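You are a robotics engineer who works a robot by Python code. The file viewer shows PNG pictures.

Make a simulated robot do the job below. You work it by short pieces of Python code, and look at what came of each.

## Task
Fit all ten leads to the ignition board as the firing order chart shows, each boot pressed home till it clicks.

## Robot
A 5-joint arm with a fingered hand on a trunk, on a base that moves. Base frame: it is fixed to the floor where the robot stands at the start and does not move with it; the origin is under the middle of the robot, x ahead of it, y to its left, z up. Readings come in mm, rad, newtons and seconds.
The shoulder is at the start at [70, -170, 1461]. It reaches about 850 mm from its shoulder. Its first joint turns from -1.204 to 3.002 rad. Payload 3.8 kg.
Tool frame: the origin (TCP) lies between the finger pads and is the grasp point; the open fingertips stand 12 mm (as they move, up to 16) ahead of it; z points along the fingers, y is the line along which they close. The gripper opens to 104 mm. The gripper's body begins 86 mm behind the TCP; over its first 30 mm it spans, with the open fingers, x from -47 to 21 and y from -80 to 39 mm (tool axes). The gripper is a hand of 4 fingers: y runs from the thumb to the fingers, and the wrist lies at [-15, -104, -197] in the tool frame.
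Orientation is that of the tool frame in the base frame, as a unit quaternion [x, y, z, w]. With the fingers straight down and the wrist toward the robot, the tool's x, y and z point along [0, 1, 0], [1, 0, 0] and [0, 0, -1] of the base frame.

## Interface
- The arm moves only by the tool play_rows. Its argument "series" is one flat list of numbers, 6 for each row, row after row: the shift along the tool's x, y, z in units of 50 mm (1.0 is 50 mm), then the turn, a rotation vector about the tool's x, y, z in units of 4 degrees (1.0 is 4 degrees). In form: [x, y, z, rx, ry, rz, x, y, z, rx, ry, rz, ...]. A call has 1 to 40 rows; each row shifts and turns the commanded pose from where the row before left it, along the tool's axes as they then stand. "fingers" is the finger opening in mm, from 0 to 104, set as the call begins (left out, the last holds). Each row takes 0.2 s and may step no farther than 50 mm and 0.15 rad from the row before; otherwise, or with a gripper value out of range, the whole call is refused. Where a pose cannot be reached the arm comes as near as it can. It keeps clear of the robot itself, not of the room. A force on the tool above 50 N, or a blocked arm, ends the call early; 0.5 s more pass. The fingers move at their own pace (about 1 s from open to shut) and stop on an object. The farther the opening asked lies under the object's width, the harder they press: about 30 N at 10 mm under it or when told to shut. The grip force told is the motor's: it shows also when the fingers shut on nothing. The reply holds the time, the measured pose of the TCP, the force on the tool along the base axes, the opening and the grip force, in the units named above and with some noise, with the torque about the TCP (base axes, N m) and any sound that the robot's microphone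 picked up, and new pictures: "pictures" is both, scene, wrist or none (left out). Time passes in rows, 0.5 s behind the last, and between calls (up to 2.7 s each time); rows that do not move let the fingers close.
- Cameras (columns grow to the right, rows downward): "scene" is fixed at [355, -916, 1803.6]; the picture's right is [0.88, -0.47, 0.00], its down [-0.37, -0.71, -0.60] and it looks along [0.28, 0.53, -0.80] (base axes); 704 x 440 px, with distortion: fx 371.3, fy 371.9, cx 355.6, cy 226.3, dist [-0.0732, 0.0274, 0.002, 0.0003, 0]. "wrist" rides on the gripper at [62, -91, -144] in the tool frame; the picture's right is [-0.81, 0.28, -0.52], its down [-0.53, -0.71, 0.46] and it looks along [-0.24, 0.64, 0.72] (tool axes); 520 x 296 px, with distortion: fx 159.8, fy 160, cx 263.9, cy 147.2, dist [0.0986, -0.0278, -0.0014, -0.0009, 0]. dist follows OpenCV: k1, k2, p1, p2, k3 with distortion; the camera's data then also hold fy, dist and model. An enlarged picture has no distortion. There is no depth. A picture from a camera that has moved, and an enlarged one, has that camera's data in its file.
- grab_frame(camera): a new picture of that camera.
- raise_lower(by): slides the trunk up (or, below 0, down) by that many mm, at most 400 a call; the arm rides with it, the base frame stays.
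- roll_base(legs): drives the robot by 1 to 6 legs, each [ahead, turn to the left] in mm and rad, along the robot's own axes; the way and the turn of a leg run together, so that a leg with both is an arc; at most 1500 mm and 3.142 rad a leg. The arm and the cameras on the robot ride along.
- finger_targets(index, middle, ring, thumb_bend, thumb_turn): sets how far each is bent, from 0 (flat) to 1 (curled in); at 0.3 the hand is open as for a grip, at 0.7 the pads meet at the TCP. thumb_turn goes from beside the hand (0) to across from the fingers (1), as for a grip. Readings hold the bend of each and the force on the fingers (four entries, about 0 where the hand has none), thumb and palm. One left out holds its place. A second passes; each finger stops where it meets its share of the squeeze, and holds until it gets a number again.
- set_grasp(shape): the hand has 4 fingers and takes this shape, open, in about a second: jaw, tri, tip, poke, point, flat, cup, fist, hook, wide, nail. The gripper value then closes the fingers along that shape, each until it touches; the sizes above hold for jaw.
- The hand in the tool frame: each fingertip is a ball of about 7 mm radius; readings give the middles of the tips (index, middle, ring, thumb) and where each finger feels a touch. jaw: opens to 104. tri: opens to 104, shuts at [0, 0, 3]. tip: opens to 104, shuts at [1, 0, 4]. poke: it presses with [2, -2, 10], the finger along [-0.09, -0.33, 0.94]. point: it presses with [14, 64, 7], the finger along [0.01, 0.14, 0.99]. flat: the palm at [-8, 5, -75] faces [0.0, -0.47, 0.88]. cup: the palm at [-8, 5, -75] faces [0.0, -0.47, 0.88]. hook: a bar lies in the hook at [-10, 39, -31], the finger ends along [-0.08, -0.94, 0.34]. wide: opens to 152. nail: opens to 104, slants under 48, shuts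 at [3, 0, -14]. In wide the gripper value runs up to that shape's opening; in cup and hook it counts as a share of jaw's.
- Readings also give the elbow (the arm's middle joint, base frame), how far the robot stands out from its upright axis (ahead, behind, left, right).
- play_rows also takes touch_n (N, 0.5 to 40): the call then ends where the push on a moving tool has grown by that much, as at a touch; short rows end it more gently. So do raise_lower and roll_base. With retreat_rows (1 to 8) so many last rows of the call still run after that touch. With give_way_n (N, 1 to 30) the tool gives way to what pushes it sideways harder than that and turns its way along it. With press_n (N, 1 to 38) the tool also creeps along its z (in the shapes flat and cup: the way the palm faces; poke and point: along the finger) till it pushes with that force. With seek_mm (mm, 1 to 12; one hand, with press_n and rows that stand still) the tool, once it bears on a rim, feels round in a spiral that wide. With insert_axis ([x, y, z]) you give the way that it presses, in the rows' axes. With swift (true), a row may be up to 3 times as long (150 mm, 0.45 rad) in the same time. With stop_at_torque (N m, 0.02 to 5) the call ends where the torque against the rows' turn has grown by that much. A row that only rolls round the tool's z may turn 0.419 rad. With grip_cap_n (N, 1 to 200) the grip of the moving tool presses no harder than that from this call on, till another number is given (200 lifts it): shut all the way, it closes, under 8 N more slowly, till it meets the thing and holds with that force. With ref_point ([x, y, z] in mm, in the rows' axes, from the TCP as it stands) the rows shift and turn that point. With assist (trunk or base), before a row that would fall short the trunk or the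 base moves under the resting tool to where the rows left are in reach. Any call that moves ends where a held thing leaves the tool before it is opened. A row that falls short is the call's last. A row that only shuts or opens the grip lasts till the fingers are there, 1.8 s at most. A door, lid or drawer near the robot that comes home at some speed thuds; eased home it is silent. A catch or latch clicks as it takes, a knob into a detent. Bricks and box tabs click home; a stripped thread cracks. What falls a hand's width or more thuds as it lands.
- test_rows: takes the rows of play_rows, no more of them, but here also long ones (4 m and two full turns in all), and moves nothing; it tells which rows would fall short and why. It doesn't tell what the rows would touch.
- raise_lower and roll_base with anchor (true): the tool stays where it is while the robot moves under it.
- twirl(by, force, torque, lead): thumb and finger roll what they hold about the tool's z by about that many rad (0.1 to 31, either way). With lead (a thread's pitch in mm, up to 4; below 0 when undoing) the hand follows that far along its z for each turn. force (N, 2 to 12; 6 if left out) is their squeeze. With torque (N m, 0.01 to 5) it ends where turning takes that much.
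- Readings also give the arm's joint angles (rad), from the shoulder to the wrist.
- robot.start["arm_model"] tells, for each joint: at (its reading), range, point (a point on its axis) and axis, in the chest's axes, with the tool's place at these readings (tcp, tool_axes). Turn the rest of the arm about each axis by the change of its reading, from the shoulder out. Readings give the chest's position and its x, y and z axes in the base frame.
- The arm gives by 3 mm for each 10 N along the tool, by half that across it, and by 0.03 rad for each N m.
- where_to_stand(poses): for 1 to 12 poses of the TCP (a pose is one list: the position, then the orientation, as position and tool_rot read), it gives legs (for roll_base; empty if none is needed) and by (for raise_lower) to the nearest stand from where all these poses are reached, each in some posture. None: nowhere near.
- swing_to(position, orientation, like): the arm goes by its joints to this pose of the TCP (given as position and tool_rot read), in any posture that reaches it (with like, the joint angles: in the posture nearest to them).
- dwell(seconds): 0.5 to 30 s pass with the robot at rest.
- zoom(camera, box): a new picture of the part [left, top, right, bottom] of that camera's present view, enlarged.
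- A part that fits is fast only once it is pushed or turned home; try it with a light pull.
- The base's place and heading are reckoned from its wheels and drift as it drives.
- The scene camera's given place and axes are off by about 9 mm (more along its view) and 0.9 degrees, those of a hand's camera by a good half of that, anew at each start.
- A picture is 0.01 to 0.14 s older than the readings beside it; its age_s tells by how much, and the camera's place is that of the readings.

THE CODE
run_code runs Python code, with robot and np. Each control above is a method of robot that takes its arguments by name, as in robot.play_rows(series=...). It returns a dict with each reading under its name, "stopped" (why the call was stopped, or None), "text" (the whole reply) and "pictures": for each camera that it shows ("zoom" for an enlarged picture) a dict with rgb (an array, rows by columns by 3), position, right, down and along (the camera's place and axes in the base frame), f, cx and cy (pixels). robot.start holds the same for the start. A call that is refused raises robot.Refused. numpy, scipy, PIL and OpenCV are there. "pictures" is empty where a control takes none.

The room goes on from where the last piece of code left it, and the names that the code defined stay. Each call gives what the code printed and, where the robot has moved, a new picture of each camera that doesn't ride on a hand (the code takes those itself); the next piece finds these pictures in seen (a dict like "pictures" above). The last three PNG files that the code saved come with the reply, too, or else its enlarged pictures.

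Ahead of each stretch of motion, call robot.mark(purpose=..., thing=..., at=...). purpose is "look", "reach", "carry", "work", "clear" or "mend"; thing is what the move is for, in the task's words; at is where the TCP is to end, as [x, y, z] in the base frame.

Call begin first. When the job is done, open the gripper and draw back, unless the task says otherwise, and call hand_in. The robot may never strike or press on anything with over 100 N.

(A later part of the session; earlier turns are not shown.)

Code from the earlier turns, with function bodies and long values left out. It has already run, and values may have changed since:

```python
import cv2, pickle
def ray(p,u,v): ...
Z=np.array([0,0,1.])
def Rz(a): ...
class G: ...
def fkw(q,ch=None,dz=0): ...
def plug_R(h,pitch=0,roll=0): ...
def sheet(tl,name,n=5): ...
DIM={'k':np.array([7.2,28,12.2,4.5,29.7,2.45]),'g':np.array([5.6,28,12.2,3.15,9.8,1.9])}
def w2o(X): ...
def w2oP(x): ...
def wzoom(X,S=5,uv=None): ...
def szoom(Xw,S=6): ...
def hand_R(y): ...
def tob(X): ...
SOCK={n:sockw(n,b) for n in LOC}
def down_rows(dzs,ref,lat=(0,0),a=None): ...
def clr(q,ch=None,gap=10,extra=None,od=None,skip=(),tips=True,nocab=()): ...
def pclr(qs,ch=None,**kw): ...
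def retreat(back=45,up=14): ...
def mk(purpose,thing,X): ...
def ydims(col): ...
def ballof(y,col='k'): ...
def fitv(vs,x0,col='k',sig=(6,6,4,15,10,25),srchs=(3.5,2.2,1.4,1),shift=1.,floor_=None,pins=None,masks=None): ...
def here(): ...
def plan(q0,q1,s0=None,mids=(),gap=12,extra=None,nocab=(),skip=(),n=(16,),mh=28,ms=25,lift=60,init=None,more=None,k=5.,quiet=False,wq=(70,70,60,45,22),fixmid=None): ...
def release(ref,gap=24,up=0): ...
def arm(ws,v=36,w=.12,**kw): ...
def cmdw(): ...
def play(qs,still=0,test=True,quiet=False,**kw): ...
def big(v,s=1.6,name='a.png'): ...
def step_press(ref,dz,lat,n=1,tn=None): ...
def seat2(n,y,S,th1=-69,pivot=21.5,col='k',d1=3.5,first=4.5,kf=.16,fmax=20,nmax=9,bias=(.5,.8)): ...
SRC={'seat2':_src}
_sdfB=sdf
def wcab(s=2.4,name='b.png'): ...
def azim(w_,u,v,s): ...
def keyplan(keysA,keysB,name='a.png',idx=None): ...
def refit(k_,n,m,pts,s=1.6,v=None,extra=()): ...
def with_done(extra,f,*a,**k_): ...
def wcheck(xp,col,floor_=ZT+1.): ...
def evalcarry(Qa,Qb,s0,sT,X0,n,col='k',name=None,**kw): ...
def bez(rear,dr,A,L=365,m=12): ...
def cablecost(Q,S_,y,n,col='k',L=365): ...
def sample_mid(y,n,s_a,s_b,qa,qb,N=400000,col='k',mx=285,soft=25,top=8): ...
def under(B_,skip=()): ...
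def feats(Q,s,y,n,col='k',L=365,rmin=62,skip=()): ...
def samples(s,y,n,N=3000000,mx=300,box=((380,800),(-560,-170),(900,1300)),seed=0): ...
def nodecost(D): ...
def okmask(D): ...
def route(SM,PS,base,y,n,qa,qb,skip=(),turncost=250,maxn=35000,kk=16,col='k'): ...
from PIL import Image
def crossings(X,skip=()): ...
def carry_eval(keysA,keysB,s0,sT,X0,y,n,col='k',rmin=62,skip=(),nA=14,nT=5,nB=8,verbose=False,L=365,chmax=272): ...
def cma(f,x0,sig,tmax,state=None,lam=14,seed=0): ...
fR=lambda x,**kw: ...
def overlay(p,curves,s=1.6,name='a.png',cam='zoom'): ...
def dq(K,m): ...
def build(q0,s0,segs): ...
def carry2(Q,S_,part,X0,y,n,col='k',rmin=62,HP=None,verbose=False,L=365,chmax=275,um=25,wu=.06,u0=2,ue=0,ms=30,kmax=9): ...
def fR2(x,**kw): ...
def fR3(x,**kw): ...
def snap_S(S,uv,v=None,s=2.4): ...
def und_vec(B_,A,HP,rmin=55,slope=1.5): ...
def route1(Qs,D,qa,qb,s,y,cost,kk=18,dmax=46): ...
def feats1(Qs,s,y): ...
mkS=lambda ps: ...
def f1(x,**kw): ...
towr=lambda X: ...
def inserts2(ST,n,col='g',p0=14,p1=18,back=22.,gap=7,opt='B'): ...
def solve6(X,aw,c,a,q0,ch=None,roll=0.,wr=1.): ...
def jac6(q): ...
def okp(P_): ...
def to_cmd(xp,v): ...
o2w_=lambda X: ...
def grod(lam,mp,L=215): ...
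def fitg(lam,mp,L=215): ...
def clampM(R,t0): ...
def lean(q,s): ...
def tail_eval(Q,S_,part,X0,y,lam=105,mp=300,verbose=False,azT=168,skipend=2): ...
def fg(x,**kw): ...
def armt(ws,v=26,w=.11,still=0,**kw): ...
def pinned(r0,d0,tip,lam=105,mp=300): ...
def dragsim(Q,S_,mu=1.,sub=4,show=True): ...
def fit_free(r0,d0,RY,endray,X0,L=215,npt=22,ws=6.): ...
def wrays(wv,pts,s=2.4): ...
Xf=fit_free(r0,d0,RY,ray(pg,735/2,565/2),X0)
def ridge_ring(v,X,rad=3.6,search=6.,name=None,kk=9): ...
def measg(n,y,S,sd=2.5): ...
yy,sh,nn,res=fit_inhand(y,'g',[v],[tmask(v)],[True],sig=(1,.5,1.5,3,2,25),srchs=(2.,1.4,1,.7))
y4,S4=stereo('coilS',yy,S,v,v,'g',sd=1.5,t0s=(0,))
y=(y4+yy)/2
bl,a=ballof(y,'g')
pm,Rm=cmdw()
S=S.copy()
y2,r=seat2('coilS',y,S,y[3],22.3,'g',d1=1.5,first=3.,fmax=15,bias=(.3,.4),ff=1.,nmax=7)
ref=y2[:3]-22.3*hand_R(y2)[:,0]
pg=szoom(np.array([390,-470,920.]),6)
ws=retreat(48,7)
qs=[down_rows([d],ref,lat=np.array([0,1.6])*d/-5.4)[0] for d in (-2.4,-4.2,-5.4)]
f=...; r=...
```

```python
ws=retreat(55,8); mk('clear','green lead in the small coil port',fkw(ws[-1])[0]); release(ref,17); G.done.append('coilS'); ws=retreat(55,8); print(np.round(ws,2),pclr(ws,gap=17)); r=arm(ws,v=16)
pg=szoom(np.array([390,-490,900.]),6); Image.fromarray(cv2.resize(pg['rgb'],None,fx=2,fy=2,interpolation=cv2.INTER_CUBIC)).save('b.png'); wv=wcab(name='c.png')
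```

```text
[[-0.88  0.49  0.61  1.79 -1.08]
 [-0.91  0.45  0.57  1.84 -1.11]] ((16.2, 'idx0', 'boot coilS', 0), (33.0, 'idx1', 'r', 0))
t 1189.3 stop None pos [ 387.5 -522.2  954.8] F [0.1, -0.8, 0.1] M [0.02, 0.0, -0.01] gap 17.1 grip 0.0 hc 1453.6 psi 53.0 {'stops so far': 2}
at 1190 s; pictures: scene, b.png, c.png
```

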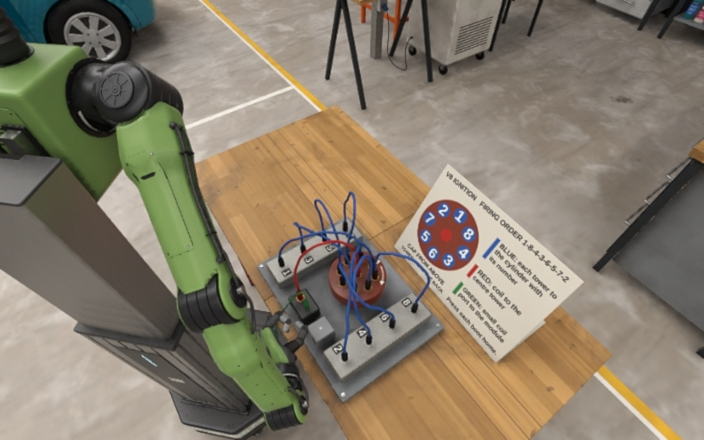

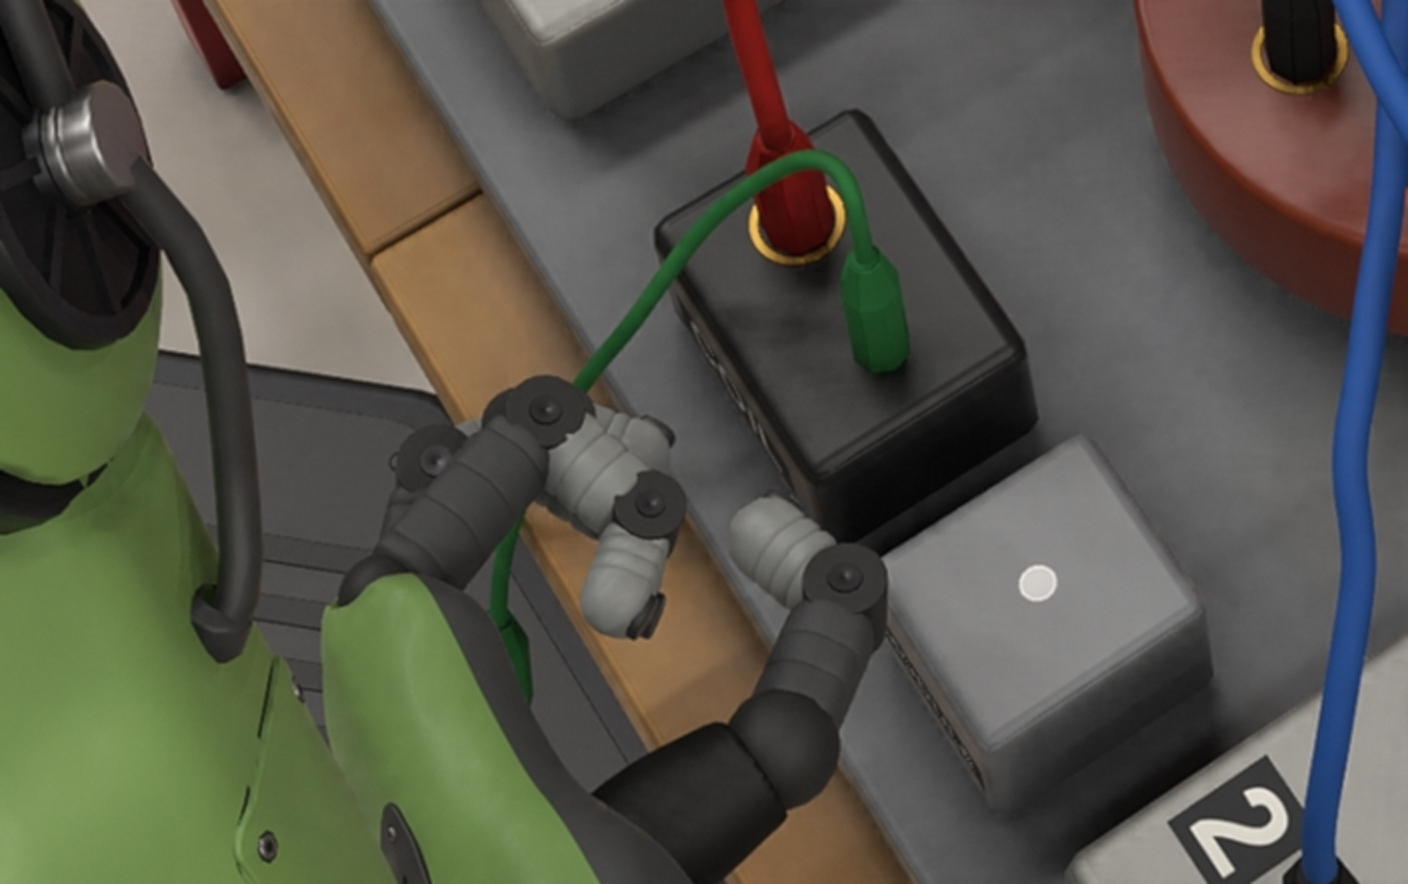

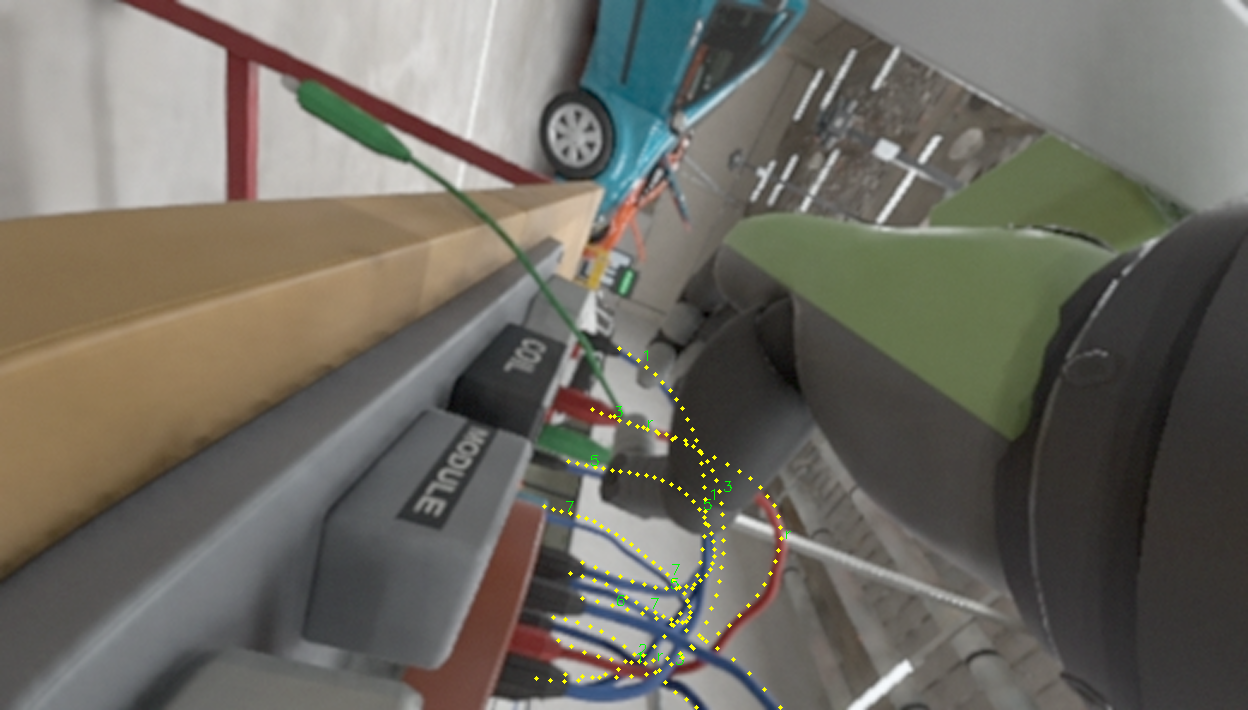

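```python
def tri2(a,b):
    t=np.linalg.lstsq(np.c_[a[1],-b[1]],b[0]-a[0],rcond=None)[0]; P1,P2=a[0]+a[1]*t[0],b[0]+b[1]*t[1]; return (P1+P2)/2,np.linalg.norm(P1-P2)
Xr,er=tri2(ray(pg,505/2,617/2),wrays(wv,[(410,158)])[0]); print('rear',Xr.round(1),er,tob(Xr).round())
o,d=wrays(wv,[(298,90)])[0]; ts=np.linspace(100,400,600); Pn=o+np.outer(ts,d); i=np.argsort(np.abs(np.linalg.norm(Pn-Xr,axis=1)-40.2))[:6]; print(Pn[i].round(1),((Pn[i]-Xr)/40).round(2))
RY=[ray(pg,u/2,v_/2) for u,v_ in [(855,210),(835,170),(805,160),(750,185),(690,245),(640,310),(585,385),(513,535),(497,585)]]+wrays(wv,[(615,405),(585,350),(545,290),(510,240),(470,203),(440,178)])
X0=np.array([SOCK['coilS']+[0,0,40],SOCK['coilS']+[-10,5,62],SOCK['coilS']+[-45,10,45],SOCK['coilS']+[-80,5,-10],Xr]); Xc=fit_free(SOCK['coilS']+[0,0,40],Z,RY,ray(pg,505/2,617/2),X0); print(tob(Xc).round()[::2].tolist(),Xc[-1].round(1))
overlay(pg,[(Xc,(255,255,0))],s=2)
```

```text
rear [ 334.5 -472.1  823.4] 2.370895927451308 [-203.   41.  823.]
[[ 327.1 -481.8  785.2]
 [ 326.1 -504.3  801. ]
 [ 326.2 -503.9  800.7]
 [ 327.1 -481.4  784.9]
 [ 327.  -482.2  785.5]
 [ 326.1 -504.8  801.3]] [[-0.19 -0.24 -0.96]
 [-0.21 -0.81 -0.56]
 [-0.21 -0.8  -0.57]
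 [-0.19 -0.23 -0.96]
 [-0.19 -0.25 -0.95]
 [-0.21 -0.82 -0.55]]
cost 77.7
[[-109.0, 5.0, 960.0], [-109.0, 23.0, 968.0], [-123.0, 33.0, 958.0], [-142.0, 31.0, 951.0], [-160.0, 25.0, 942.0], [-165.0, 15.0, 926.0], [-173.0, 16.0, 907.0], [-183.0, 24.0, 891.0], [-191.0, 32.0, 874.0], [-197.0, 37.0, 855.0], [-202.0, 39.0, 835.0]] [ 335.5 -472.9  825.1]
at 1190 s; pictures: a.png
```

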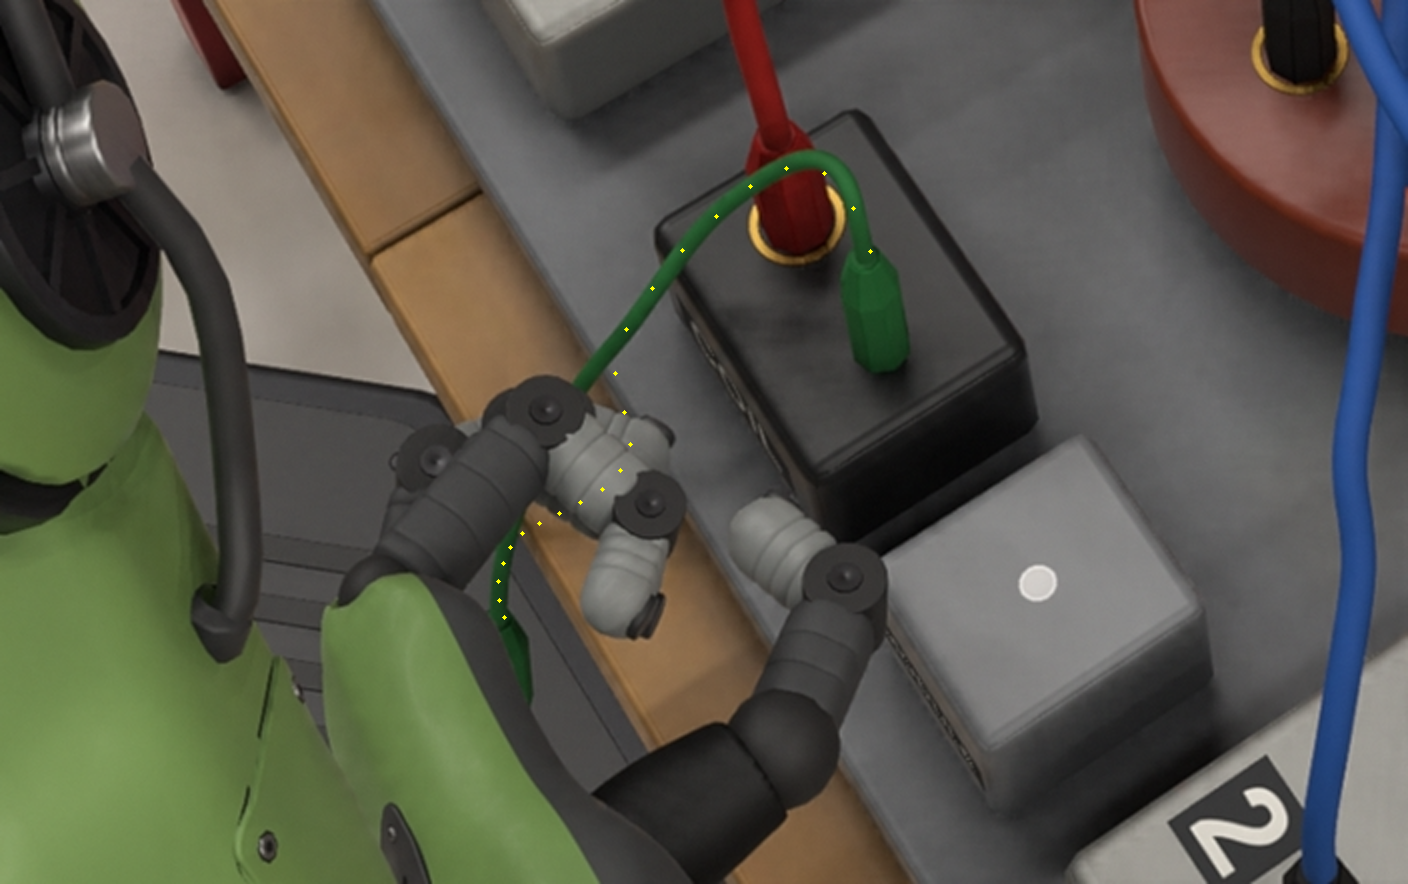

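```python
import inspect
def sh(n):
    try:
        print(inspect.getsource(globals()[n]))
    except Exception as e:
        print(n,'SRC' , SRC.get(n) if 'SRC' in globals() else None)
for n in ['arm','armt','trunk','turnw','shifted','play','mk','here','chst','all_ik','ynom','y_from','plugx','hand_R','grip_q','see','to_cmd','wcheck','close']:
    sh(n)
```

```text
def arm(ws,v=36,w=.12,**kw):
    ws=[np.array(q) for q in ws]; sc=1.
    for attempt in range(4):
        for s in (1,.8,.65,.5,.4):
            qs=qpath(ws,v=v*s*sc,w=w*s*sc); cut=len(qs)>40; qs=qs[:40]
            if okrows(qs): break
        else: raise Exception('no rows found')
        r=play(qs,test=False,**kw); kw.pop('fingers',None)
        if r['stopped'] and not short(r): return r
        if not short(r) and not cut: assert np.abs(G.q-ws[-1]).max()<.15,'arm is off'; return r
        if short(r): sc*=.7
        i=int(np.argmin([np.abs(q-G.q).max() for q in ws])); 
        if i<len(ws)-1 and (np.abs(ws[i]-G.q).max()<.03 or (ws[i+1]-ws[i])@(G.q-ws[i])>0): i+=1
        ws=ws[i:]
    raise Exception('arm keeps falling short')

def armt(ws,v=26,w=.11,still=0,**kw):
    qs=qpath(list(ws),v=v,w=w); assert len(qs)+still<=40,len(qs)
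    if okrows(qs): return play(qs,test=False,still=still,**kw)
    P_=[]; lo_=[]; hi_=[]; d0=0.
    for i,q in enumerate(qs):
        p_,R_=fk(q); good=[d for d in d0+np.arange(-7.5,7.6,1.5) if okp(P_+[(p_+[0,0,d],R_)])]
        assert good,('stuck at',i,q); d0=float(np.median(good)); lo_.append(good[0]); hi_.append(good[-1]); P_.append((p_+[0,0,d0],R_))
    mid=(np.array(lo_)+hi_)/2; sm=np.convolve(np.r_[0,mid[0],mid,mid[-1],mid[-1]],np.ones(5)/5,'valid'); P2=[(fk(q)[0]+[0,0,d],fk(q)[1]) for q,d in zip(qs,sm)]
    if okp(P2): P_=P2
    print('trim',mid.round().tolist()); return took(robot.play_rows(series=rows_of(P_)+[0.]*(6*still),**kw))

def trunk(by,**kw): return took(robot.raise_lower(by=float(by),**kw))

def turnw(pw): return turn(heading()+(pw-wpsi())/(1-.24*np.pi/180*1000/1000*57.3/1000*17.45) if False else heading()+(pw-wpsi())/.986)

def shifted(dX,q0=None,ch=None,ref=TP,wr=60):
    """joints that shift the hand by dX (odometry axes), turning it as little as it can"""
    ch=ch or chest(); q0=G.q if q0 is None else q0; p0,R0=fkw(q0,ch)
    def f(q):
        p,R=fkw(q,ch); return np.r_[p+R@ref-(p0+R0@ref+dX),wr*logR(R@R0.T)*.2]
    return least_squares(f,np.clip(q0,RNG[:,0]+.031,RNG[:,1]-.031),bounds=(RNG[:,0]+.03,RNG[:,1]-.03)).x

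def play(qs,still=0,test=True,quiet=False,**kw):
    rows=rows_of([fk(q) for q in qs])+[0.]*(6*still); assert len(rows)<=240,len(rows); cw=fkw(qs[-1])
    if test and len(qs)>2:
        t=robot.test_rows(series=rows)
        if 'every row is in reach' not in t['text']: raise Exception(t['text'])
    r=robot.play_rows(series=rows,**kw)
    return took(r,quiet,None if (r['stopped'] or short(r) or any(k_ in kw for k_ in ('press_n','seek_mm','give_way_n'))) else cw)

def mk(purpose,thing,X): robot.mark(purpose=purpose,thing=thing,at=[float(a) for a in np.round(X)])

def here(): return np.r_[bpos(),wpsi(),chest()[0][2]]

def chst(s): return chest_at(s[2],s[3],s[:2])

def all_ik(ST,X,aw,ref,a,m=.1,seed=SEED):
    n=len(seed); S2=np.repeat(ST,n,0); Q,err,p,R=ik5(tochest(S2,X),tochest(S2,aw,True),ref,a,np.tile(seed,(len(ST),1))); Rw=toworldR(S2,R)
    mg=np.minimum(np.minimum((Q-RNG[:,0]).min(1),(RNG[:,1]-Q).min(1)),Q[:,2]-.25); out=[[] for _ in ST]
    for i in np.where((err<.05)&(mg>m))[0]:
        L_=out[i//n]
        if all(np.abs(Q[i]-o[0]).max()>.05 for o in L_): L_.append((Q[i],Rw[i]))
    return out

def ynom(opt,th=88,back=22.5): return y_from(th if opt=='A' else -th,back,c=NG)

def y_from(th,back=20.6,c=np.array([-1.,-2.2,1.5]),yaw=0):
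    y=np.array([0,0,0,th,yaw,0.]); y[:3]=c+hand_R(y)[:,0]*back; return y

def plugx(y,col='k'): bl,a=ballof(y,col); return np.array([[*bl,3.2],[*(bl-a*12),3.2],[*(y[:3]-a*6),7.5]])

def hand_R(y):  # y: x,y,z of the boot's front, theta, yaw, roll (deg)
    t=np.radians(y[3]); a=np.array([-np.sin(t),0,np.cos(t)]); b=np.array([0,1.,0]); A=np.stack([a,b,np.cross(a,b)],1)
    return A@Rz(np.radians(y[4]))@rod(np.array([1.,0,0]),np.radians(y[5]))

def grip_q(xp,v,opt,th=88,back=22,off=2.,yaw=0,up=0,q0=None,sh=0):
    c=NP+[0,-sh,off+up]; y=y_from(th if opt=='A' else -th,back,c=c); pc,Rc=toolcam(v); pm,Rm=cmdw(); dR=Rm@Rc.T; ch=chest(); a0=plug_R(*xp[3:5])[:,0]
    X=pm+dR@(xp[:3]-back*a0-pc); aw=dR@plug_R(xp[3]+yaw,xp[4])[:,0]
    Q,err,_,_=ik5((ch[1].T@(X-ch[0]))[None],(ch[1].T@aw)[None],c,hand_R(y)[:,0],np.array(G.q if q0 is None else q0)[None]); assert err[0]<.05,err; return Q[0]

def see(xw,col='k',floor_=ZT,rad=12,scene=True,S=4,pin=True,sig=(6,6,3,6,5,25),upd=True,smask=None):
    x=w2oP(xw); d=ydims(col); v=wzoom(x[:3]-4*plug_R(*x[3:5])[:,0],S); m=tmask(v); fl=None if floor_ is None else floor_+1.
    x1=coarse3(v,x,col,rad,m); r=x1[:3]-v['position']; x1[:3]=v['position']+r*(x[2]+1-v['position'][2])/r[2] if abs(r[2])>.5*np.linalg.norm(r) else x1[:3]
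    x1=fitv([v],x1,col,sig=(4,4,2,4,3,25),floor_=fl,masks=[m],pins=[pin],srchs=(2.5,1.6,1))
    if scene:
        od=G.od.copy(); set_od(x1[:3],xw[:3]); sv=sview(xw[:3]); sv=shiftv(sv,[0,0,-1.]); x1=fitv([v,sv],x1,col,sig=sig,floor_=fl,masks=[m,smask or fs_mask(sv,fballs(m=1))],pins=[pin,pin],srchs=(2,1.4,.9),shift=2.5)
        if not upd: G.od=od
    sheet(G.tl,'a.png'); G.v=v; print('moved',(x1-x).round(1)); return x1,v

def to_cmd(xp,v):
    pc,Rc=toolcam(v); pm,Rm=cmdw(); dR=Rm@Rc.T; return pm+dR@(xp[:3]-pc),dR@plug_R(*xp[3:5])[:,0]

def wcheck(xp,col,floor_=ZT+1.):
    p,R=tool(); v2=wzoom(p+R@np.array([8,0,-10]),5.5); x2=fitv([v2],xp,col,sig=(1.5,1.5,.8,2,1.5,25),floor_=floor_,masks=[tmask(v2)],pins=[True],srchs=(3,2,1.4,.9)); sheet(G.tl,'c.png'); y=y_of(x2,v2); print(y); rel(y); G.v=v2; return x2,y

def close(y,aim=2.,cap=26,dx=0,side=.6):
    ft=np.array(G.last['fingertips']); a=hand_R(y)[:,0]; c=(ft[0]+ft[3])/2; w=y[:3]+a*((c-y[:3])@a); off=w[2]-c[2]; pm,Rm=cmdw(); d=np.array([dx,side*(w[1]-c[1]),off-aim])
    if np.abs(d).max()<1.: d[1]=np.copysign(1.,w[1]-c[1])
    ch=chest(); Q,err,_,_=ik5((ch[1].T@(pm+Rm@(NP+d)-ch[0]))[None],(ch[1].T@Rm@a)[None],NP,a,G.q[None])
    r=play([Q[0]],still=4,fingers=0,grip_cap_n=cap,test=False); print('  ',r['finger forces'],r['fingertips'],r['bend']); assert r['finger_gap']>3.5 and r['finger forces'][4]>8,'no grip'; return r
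at 1190 s; pictures: none, as the robot has not moved
```

```python
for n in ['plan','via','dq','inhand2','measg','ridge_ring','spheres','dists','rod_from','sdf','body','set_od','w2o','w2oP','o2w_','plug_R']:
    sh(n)
v=szoom(Xr,4); big(v,1.8,'a.png')
```

```text
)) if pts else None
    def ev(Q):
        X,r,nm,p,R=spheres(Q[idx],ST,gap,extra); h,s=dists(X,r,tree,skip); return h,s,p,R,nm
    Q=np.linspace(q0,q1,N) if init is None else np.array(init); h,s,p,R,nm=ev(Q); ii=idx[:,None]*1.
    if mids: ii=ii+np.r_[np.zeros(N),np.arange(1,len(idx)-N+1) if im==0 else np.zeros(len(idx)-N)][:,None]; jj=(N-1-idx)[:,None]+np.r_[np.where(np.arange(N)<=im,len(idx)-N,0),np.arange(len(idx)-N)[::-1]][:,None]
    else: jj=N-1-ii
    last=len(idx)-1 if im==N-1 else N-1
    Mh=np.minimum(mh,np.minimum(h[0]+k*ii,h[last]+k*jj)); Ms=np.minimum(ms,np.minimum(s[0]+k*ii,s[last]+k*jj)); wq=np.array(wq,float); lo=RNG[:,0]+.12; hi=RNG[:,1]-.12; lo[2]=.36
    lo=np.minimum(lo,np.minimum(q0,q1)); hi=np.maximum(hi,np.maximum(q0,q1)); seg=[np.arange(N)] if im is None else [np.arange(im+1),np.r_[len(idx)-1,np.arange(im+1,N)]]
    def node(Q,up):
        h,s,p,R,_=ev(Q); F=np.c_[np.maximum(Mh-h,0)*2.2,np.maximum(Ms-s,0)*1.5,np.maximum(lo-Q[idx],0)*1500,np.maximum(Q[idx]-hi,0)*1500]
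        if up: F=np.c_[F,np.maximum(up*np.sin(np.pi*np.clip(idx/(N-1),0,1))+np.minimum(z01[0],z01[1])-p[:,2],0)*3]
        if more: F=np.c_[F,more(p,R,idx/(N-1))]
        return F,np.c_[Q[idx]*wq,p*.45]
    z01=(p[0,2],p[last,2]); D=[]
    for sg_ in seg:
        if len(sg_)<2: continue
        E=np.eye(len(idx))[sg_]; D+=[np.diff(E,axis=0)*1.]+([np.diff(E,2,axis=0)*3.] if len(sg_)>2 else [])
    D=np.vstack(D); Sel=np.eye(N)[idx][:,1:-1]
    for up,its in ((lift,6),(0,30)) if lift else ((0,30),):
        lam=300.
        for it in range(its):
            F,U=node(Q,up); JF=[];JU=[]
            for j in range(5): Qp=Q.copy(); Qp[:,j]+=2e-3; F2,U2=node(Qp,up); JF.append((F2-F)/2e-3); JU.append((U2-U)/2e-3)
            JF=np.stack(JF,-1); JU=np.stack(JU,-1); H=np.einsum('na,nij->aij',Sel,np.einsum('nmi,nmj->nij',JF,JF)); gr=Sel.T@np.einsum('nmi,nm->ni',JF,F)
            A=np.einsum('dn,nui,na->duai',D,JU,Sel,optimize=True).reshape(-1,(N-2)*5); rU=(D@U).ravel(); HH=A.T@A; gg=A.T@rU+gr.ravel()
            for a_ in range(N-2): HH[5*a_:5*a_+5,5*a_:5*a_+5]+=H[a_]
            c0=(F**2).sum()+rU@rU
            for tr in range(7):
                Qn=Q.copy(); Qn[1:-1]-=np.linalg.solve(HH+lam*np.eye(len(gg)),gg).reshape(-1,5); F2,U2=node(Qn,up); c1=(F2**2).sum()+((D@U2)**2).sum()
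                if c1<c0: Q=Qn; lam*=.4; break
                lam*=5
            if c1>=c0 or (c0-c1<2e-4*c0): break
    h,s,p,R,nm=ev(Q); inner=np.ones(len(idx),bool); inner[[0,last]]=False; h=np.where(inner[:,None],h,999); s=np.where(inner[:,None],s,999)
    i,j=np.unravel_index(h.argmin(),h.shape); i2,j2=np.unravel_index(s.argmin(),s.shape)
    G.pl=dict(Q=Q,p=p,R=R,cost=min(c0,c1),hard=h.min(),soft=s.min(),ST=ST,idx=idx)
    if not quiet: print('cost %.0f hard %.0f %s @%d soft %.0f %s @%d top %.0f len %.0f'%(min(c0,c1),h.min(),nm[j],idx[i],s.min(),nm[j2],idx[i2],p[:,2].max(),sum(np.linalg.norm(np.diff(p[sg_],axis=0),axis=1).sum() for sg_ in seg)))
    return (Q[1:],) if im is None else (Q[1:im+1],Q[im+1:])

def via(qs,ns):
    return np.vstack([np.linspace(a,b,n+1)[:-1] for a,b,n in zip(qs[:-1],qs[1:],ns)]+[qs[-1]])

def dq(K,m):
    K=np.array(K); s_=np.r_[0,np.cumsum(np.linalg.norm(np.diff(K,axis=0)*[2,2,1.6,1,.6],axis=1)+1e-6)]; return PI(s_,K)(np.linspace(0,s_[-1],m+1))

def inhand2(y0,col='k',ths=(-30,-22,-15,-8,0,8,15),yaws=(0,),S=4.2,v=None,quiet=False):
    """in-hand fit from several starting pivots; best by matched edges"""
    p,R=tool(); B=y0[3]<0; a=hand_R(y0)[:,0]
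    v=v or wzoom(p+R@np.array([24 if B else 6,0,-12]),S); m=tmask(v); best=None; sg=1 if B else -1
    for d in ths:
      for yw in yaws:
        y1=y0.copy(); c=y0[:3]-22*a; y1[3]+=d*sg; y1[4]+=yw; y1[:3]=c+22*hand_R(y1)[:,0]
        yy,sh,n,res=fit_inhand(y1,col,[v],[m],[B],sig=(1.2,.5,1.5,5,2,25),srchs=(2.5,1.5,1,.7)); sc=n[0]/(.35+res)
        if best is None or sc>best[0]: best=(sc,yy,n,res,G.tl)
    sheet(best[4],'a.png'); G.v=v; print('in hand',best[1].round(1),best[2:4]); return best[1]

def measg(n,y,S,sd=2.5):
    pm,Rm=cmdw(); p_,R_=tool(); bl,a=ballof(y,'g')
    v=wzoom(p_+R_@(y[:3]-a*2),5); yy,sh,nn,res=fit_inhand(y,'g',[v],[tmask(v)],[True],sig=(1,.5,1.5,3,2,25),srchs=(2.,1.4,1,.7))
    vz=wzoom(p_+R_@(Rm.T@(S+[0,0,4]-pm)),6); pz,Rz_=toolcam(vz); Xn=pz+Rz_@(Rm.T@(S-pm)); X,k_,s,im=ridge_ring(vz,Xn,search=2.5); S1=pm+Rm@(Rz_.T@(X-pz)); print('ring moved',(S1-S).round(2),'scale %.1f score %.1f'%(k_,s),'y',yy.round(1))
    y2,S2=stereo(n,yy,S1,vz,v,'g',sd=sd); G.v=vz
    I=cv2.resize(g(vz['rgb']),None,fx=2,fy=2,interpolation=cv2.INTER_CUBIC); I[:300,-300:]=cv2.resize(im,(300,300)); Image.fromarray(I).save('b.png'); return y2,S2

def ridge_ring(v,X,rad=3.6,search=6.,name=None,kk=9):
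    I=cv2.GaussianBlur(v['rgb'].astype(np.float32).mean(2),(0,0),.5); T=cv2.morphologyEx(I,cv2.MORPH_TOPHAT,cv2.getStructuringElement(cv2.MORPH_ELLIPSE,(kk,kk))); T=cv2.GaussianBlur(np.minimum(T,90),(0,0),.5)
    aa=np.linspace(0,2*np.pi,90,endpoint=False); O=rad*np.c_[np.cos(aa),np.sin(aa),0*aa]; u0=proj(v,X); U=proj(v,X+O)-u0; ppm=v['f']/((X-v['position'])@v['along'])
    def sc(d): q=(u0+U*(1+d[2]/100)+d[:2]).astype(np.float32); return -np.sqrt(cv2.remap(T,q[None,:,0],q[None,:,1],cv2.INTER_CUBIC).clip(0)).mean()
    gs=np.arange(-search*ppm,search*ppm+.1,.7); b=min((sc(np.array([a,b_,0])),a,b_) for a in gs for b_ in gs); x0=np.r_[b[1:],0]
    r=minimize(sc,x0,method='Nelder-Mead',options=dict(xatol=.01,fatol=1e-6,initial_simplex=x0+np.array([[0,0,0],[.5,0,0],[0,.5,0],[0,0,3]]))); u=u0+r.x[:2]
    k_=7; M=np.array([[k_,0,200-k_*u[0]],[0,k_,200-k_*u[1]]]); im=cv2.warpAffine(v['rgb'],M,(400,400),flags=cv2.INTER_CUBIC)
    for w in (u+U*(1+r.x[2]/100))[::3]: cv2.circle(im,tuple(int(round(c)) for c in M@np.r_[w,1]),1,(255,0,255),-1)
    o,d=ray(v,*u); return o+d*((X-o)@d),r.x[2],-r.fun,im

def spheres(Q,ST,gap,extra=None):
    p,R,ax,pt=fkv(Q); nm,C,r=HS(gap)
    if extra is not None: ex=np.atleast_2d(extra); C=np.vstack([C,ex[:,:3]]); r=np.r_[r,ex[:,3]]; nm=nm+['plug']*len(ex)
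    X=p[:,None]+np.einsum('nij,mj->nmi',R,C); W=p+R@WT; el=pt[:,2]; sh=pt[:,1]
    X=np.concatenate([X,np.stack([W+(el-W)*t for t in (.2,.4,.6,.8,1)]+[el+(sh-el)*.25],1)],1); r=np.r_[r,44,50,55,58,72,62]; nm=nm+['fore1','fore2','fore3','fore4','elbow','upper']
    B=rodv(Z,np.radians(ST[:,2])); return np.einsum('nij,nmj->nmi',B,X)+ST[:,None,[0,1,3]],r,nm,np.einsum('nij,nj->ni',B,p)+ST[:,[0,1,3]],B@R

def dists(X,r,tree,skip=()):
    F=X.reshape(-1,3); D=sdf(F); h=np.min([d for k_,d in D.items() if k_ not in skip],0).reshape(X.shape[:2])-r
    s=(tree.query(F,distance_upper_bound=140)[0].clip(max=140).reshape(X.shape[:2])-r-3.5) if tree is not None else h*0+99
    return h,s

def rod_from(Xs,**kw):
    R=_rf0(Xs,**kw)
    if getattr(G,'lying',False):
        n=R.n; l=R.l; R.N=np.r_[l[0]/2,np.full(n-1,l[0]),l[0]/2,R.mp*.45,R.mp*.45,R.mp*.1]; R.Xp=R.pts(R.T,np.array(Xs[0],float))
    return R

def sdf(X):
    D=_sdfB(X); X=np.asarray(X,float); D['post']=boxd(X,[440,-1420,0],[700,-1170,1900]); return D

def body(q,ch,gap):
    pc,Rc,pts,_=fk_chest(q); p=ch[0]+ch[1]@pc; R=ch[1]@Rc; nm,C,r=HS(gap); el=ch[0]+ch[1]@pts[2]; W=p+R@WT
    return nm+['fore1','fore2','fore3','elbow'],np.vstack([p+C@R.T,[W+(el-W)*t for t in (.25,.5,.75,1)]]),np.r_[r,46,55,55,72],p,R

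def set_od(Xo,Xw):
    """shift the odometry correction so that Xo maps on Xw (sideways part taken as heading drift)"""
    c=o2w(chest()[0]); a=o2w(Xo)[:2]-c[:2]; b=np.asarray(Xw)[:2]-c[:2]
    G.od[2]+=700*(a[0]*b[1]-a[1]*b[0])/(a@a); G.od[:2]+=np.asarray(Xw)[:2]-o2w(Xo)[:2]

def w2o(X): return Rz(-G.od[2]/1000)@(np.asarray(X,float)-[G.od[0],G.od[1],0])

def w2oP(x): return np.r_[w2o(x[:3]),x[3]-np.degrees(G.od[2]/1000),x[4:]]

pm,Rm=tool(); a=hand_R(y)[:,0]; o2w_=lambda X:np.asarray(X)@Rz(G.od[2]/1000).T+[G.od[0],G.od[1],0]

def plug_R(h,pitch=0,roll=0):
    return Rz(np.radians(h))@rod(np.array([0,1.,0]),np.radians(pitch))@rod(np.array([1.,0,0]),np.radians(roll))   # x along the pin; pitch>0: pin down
at 1190 s; pictures: a.png
```

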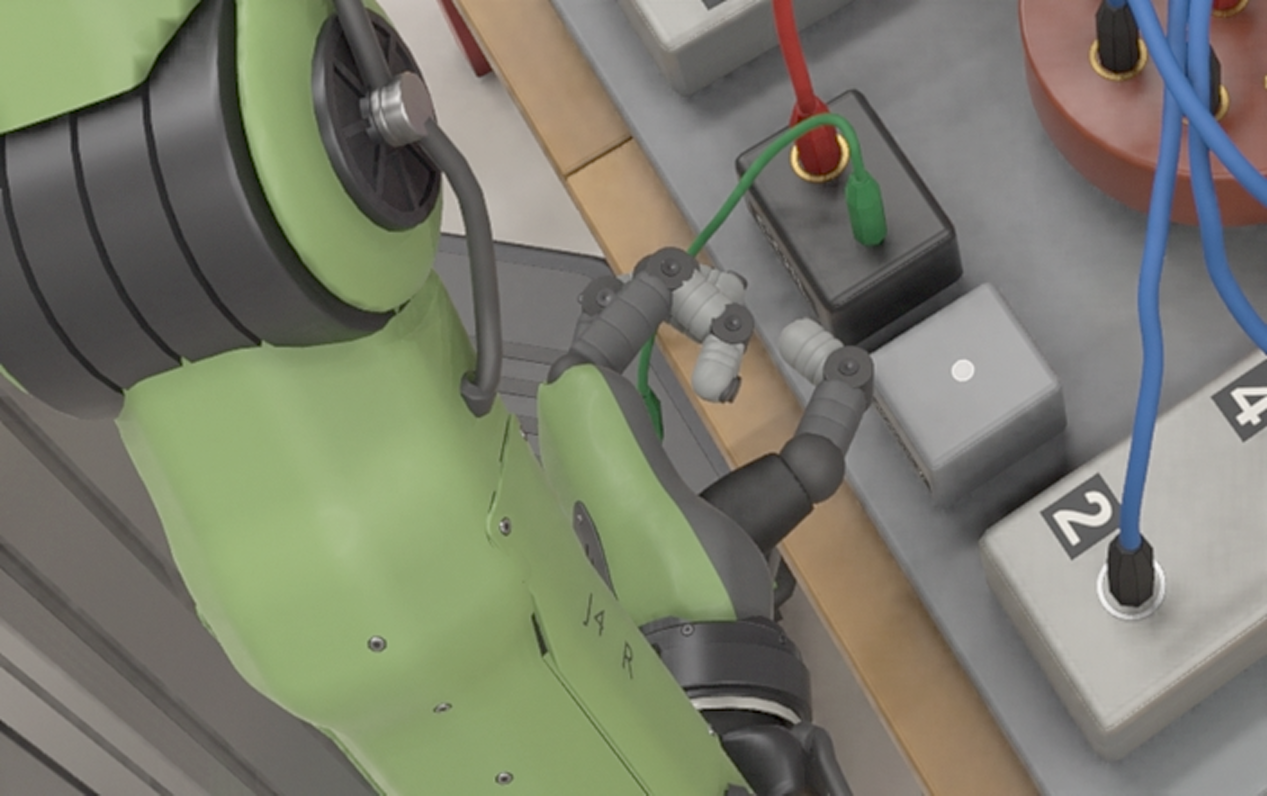

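```python
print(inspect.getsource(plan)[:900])
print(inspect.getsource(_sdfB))
G.cab['green']=np.array(Xc)
print(np.round(Xc).tolist(), Xr, Xf if 'Xf' in globals() else None)
w_=wcab()
print(here(),G.q,G.od, G.cab.keys())
```

```text
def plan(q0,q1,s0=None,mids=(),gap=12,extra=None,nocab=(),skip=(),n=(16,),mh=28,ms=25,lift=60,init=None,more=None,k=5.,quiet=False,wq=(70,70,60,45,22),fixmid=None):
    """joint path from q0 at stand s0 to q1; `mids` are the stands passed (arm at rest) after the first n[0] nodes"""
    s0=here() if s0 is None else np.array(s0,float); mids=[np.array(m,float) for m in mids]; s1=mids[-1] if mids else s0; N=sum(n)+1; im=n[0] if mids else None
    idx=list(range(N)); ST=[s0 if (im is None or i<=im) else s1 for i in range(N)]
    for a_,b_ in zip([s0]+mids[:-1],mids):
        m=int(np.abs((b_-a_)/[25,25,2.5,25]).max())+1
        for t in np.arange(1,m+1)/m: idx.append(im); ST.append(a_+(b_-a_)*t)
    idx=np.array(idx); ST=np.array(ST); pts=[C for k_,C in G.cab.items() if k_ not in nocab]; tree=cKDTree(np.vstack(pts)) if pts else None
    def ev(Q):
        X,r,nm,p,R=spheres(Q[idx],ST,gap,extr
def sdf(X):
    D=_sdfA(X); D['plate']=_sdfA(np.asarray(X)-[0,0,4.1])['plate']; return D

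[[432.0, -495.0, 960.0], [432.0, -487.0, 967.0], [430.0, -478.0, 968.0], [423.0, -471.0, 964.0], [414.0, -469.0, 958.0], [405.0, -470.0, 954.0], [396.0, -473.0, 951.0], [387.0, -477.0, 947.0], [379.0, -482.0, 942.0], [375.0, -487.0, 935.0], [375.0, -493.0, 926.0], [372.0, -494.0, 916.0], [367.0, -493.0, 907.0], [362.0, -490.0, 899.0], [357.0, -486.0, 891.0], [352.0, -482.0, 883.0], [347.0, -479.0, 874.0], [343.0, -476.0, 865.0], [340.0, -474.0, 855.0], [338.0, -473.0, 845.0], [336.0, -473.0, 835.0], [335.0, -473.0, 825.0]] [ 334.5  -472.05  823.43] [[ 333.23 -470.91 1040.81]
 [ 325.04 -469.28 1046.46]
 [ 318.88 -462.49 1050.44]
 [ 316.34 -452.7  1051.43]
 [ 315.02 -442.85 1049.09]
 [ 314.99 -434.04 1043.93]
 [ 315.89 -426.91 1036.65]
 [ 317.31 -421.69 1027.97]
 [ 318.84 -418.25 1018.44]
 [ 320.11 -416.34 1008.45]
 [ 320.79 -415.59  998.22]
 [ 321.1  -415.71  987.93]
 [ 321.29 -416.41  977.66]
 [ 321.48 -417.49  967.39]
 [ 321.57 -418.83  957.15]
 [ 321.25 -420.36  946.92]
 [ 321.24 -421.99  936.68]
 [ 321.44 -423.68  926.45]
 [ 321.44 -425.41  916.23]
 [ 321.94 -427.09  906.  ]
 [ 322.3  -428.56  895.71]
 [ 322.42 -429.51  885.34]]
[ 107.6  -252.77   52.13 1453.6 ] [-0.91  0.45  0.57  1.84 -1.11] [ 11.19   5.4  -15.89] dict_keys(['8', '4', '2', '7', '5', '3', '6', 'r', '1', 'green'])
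at 1190 s; pictures: b.png
```

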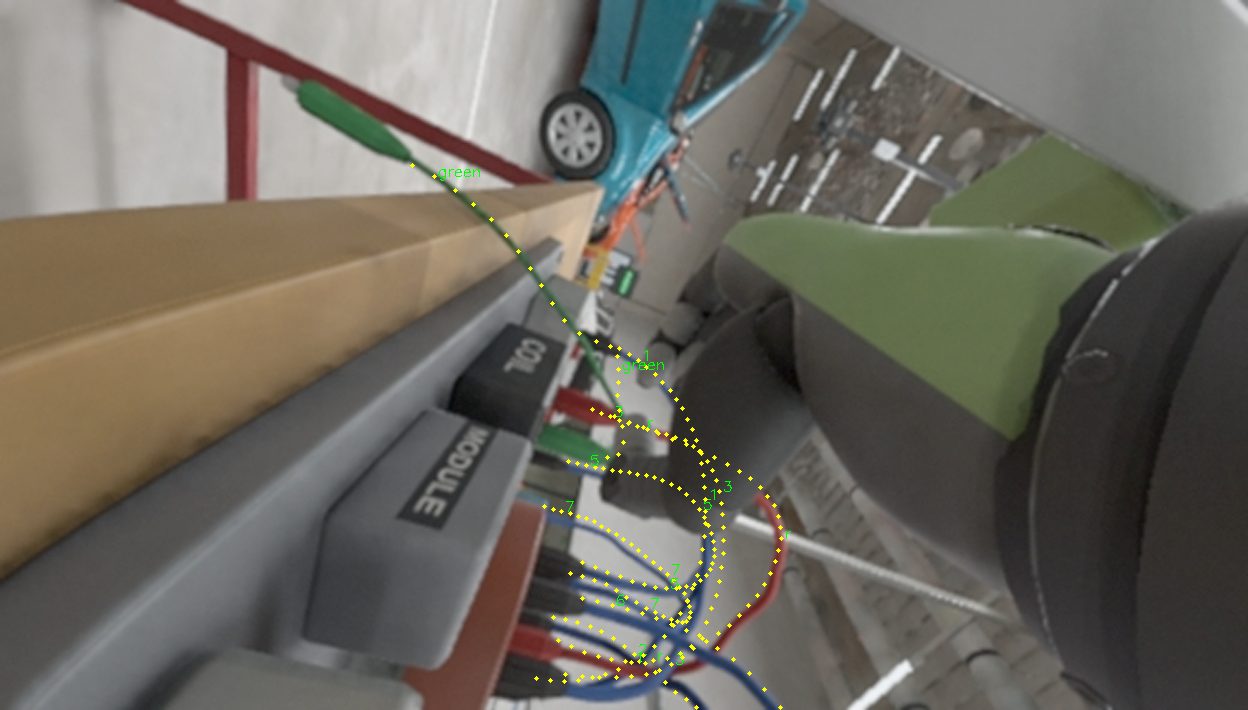

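```python
print(DIM['g'], ydims('g'))
xw=np.array([327,-482,785,-128,74,0.])
vw=wzoom(w2o([331,-477,803.]),6); big(vw,2.2,'b.png')
vs=szoom(Xr,6); big(vs,1.8,'c.png')
```

```text
[ 5.6  28.   12.2   3.15  9.4   2.5 ] [ 5.6  28.   12.2   3.15  9.4   2.5 ]
at 1190 s; pictures: b.png, c.png
```

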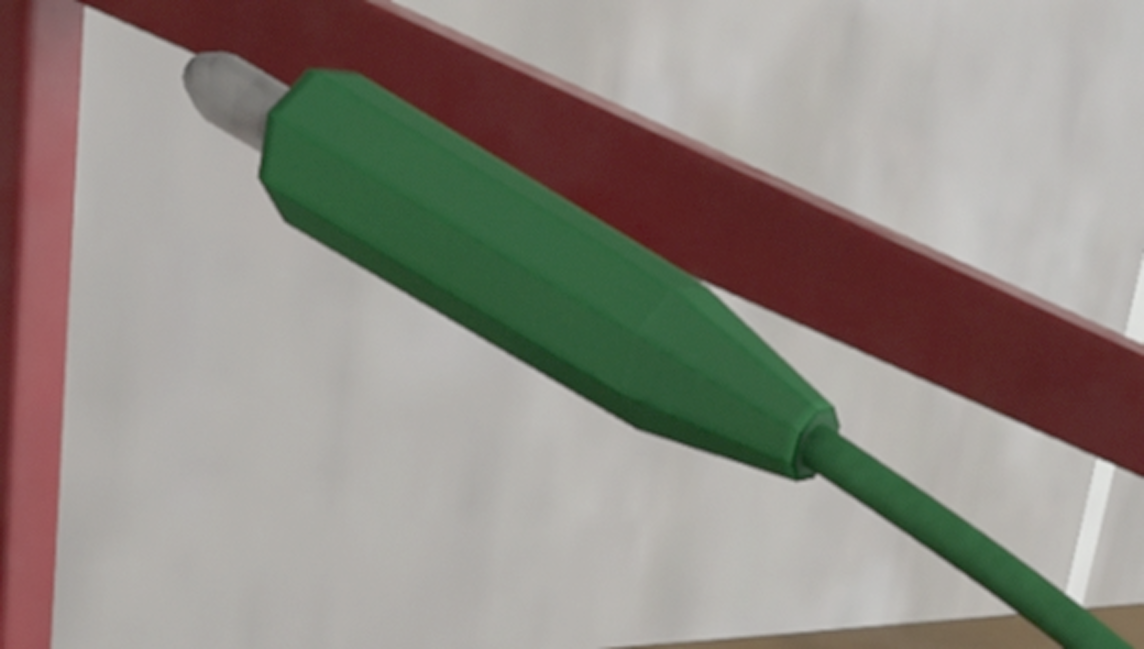

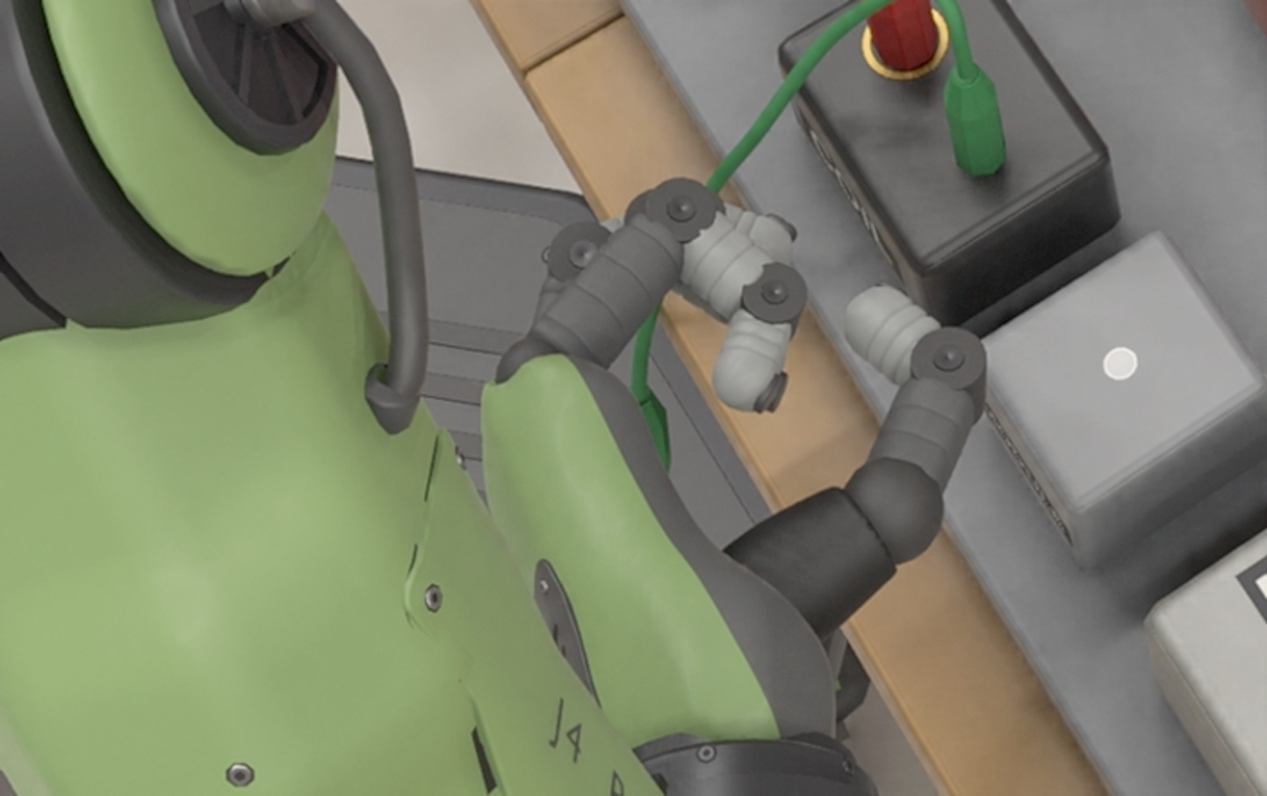

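```python
def pr(v,u,s): return ray(v,(u[0]-(s-1)/2)/s,(u[1]-(s-1)/2)/s)
o,d=pr(vw,(818,443),2.2); rw=(o2w_(o),Rz(G.od[2]/1000)@d); rs=pr(vs,(641,392),1.8)
Xr2,e_=tri2(rw,rs); print(Xr2,e_)
o,d=pr(vw,(290,130),2.2); rwf=(o2w_(o),Rz(G.od[2]/1000)@d)
# front: 40 mm from rear on this ray
ts=np.linspace(50,300,2501); P_=rwf[0]+ts[:,None]*rwf[1]; dd=np.linalg.norm(P_-Xr2,axis=1); i=np.where(np.diff(np.sign(dd-40.2)))[0]; print(P_[i],dd.min())
best=None
for j in i:
    a=(P_[j]-Xr2)/40.2; x0=w2oP(np.r_[P_[j],np.degrees(np.arctan2(a[1],a[0])),np.degrees(np.arcsin(-a[2])),0])
    for roll in (0,15,30):
        x0[5]=roll; x1=fitv([vw],x0,'g',sig=(3,3,3,25,8,25),srchs=(2,1.4,1,.7),pins=[True]); print(plug_R(*x1[3:5])[:,0].round(2), o2w_(x1[:3]).round(1), o2w_(x1[:3]-40.2*plug_R(*x1[3:5])[:,0]).round(1))
sheet(G.tl,'a.png')
```

```text
[ 334.2  -470.5   822.24] 1.572360542917135
[[ 326.25 -504.66  802.58]
 [ 327.41 -476.57  783.11]] 36.38043826345941
fit [ 323.2  -501.7   802.17 -101.46   26.85   -1.35] sd [0.  0.9 0.7 0.2 1.  1. ] shift [] [135] 0.73
[-0.18 -0.87 -0.45] [ 326.4 -501.4  802.2] [ 334.1 -466.3  820.3]
fit [ 323.08 -502.7   802.26 -101.2    29.11   31.01] sd [0.  1.1 0.8 0.2 0.7 1.4] shift [] [138] 0.7
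[-0.17 -0.86 -0.49] [ 326.2 -502.4  802.3] [ 333.6 -468.   821.8]
fit [ 323.11 -502.    801.69 -101.23   28.62   28.02] sd [0.  1.  0.7 0.2 0.9 1.2] shift [] [139] 0.78
[-0.17 -0.86 -0.48] [ 326.3 -501.7  801.7] [ 333.7 -467.2  820.9]
fit [ 323.4  -483.64  787.41 -153.04   80.45  -34.6 ] sd [0.  0.5 0.3 3.4 0.4 6.1] shift [] [141] 0.35
[-0.15 -0.08 -0.99] [ 326.9 -483.3  787.4] [ 332.9 -480.4  827.1]
fit [ 323.62 -479.75  786.89 -179.26   81.57  -13.9 ] sd [0.1 0.5 0.4 6.  0.2 6. ] shift [] [140] 0.65
[-0.15 -0.   -0.99] [ 327.1 -479.4  786.9] [ 333.  -479.5  826.7]
fit [ 323.38 -483.99  787.65 -155.89   80.75    7.11] sd [0.  0.5 0.3 3.3 0.3 5.8] shift [] [141] 0.29
[-0.15 -0.07 -0.99] [ 326.8 -483.7  787.7] [ 332.8 -481.1  827.3]
at 1190 s; pictures: a.png
```

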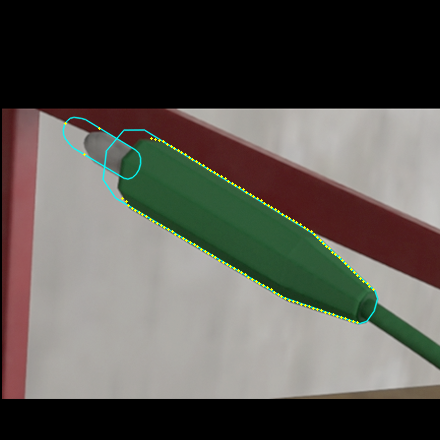

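```python
o,d=pr(vw,(193,72),2.2); rwf=(o2w_(o),Rz(G.od[2]/1000)@d)
P_=rwf[0]+ts[:,None]*rwf[1]; dd=np.linalg.norm(P_-Xr2,axis=1); i=np.where(np.diff(np.sign(dd-49.2)))[0]; print(P_[i],dd.min())
j=i[-1]; a=(P_[j]-Xr2)/49.2; print(a); out=[]
for roll in (0,15,30):
    x0=w2oP(np.r_[Xr2+40.2*a,np.degrees(np.arctan2(a[1],a[0])),np.degrees(np.arcsin(-a[2])),roll])
    x1=fitv([vw],x0,'g',sig=(3,3,3,25,8,25),srchs=(2,1.4,1,.7),pins=[True]); print(plug_R(*x1[3:5])[:,0].round(2), o2w_(x1[:3]).round(1), o2w_(x1[:3]-40.2*plug_R(*x1[3:5])[:,0]).round(1)); out.append((x1,G.tl[0]))
sheet([o[1] for o in out],'a.png')
```

```text
[[ 324.99 -515.33  804.08]
 [ 326.51 -473.84  773.79]] 41.96823545074162
[-0.16 -0.07 -0.98]
fit [ 324.03 -478.46  786.1  -175.83   82.17  -11.66] sd [0.  0.5 0.4 6.2 0.2 6.7] shift [] [138] 0.31
[-0.14 -0.01 -0.99] [ 327.6 -478.2  786.1] [ 333.1 -477.8  825.9]
fit [ 324.13 -477.41  785.56 -171.92   82.11   -6.51] sd [0.1 0.5 0.4 6.1 0.2 6.4] shift [] [140] 0.32
[-0.14 -0.02 -0.99] [ 327.7 -477.1  785.6] [ 333.2 -476.4  825.4]
fit [ 323.74 -479.33  787.41 -201.77   81.44    6.62] sd [0.  0.6 0.4 2.7 0.1 4.7] shift [] [153] 0.36
[-0.14  0.06 -0.99] [ 327.3 -479.   787.4] [ 332.8 -481.3  827.2]
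at 1190 s; pictures: a.png
```

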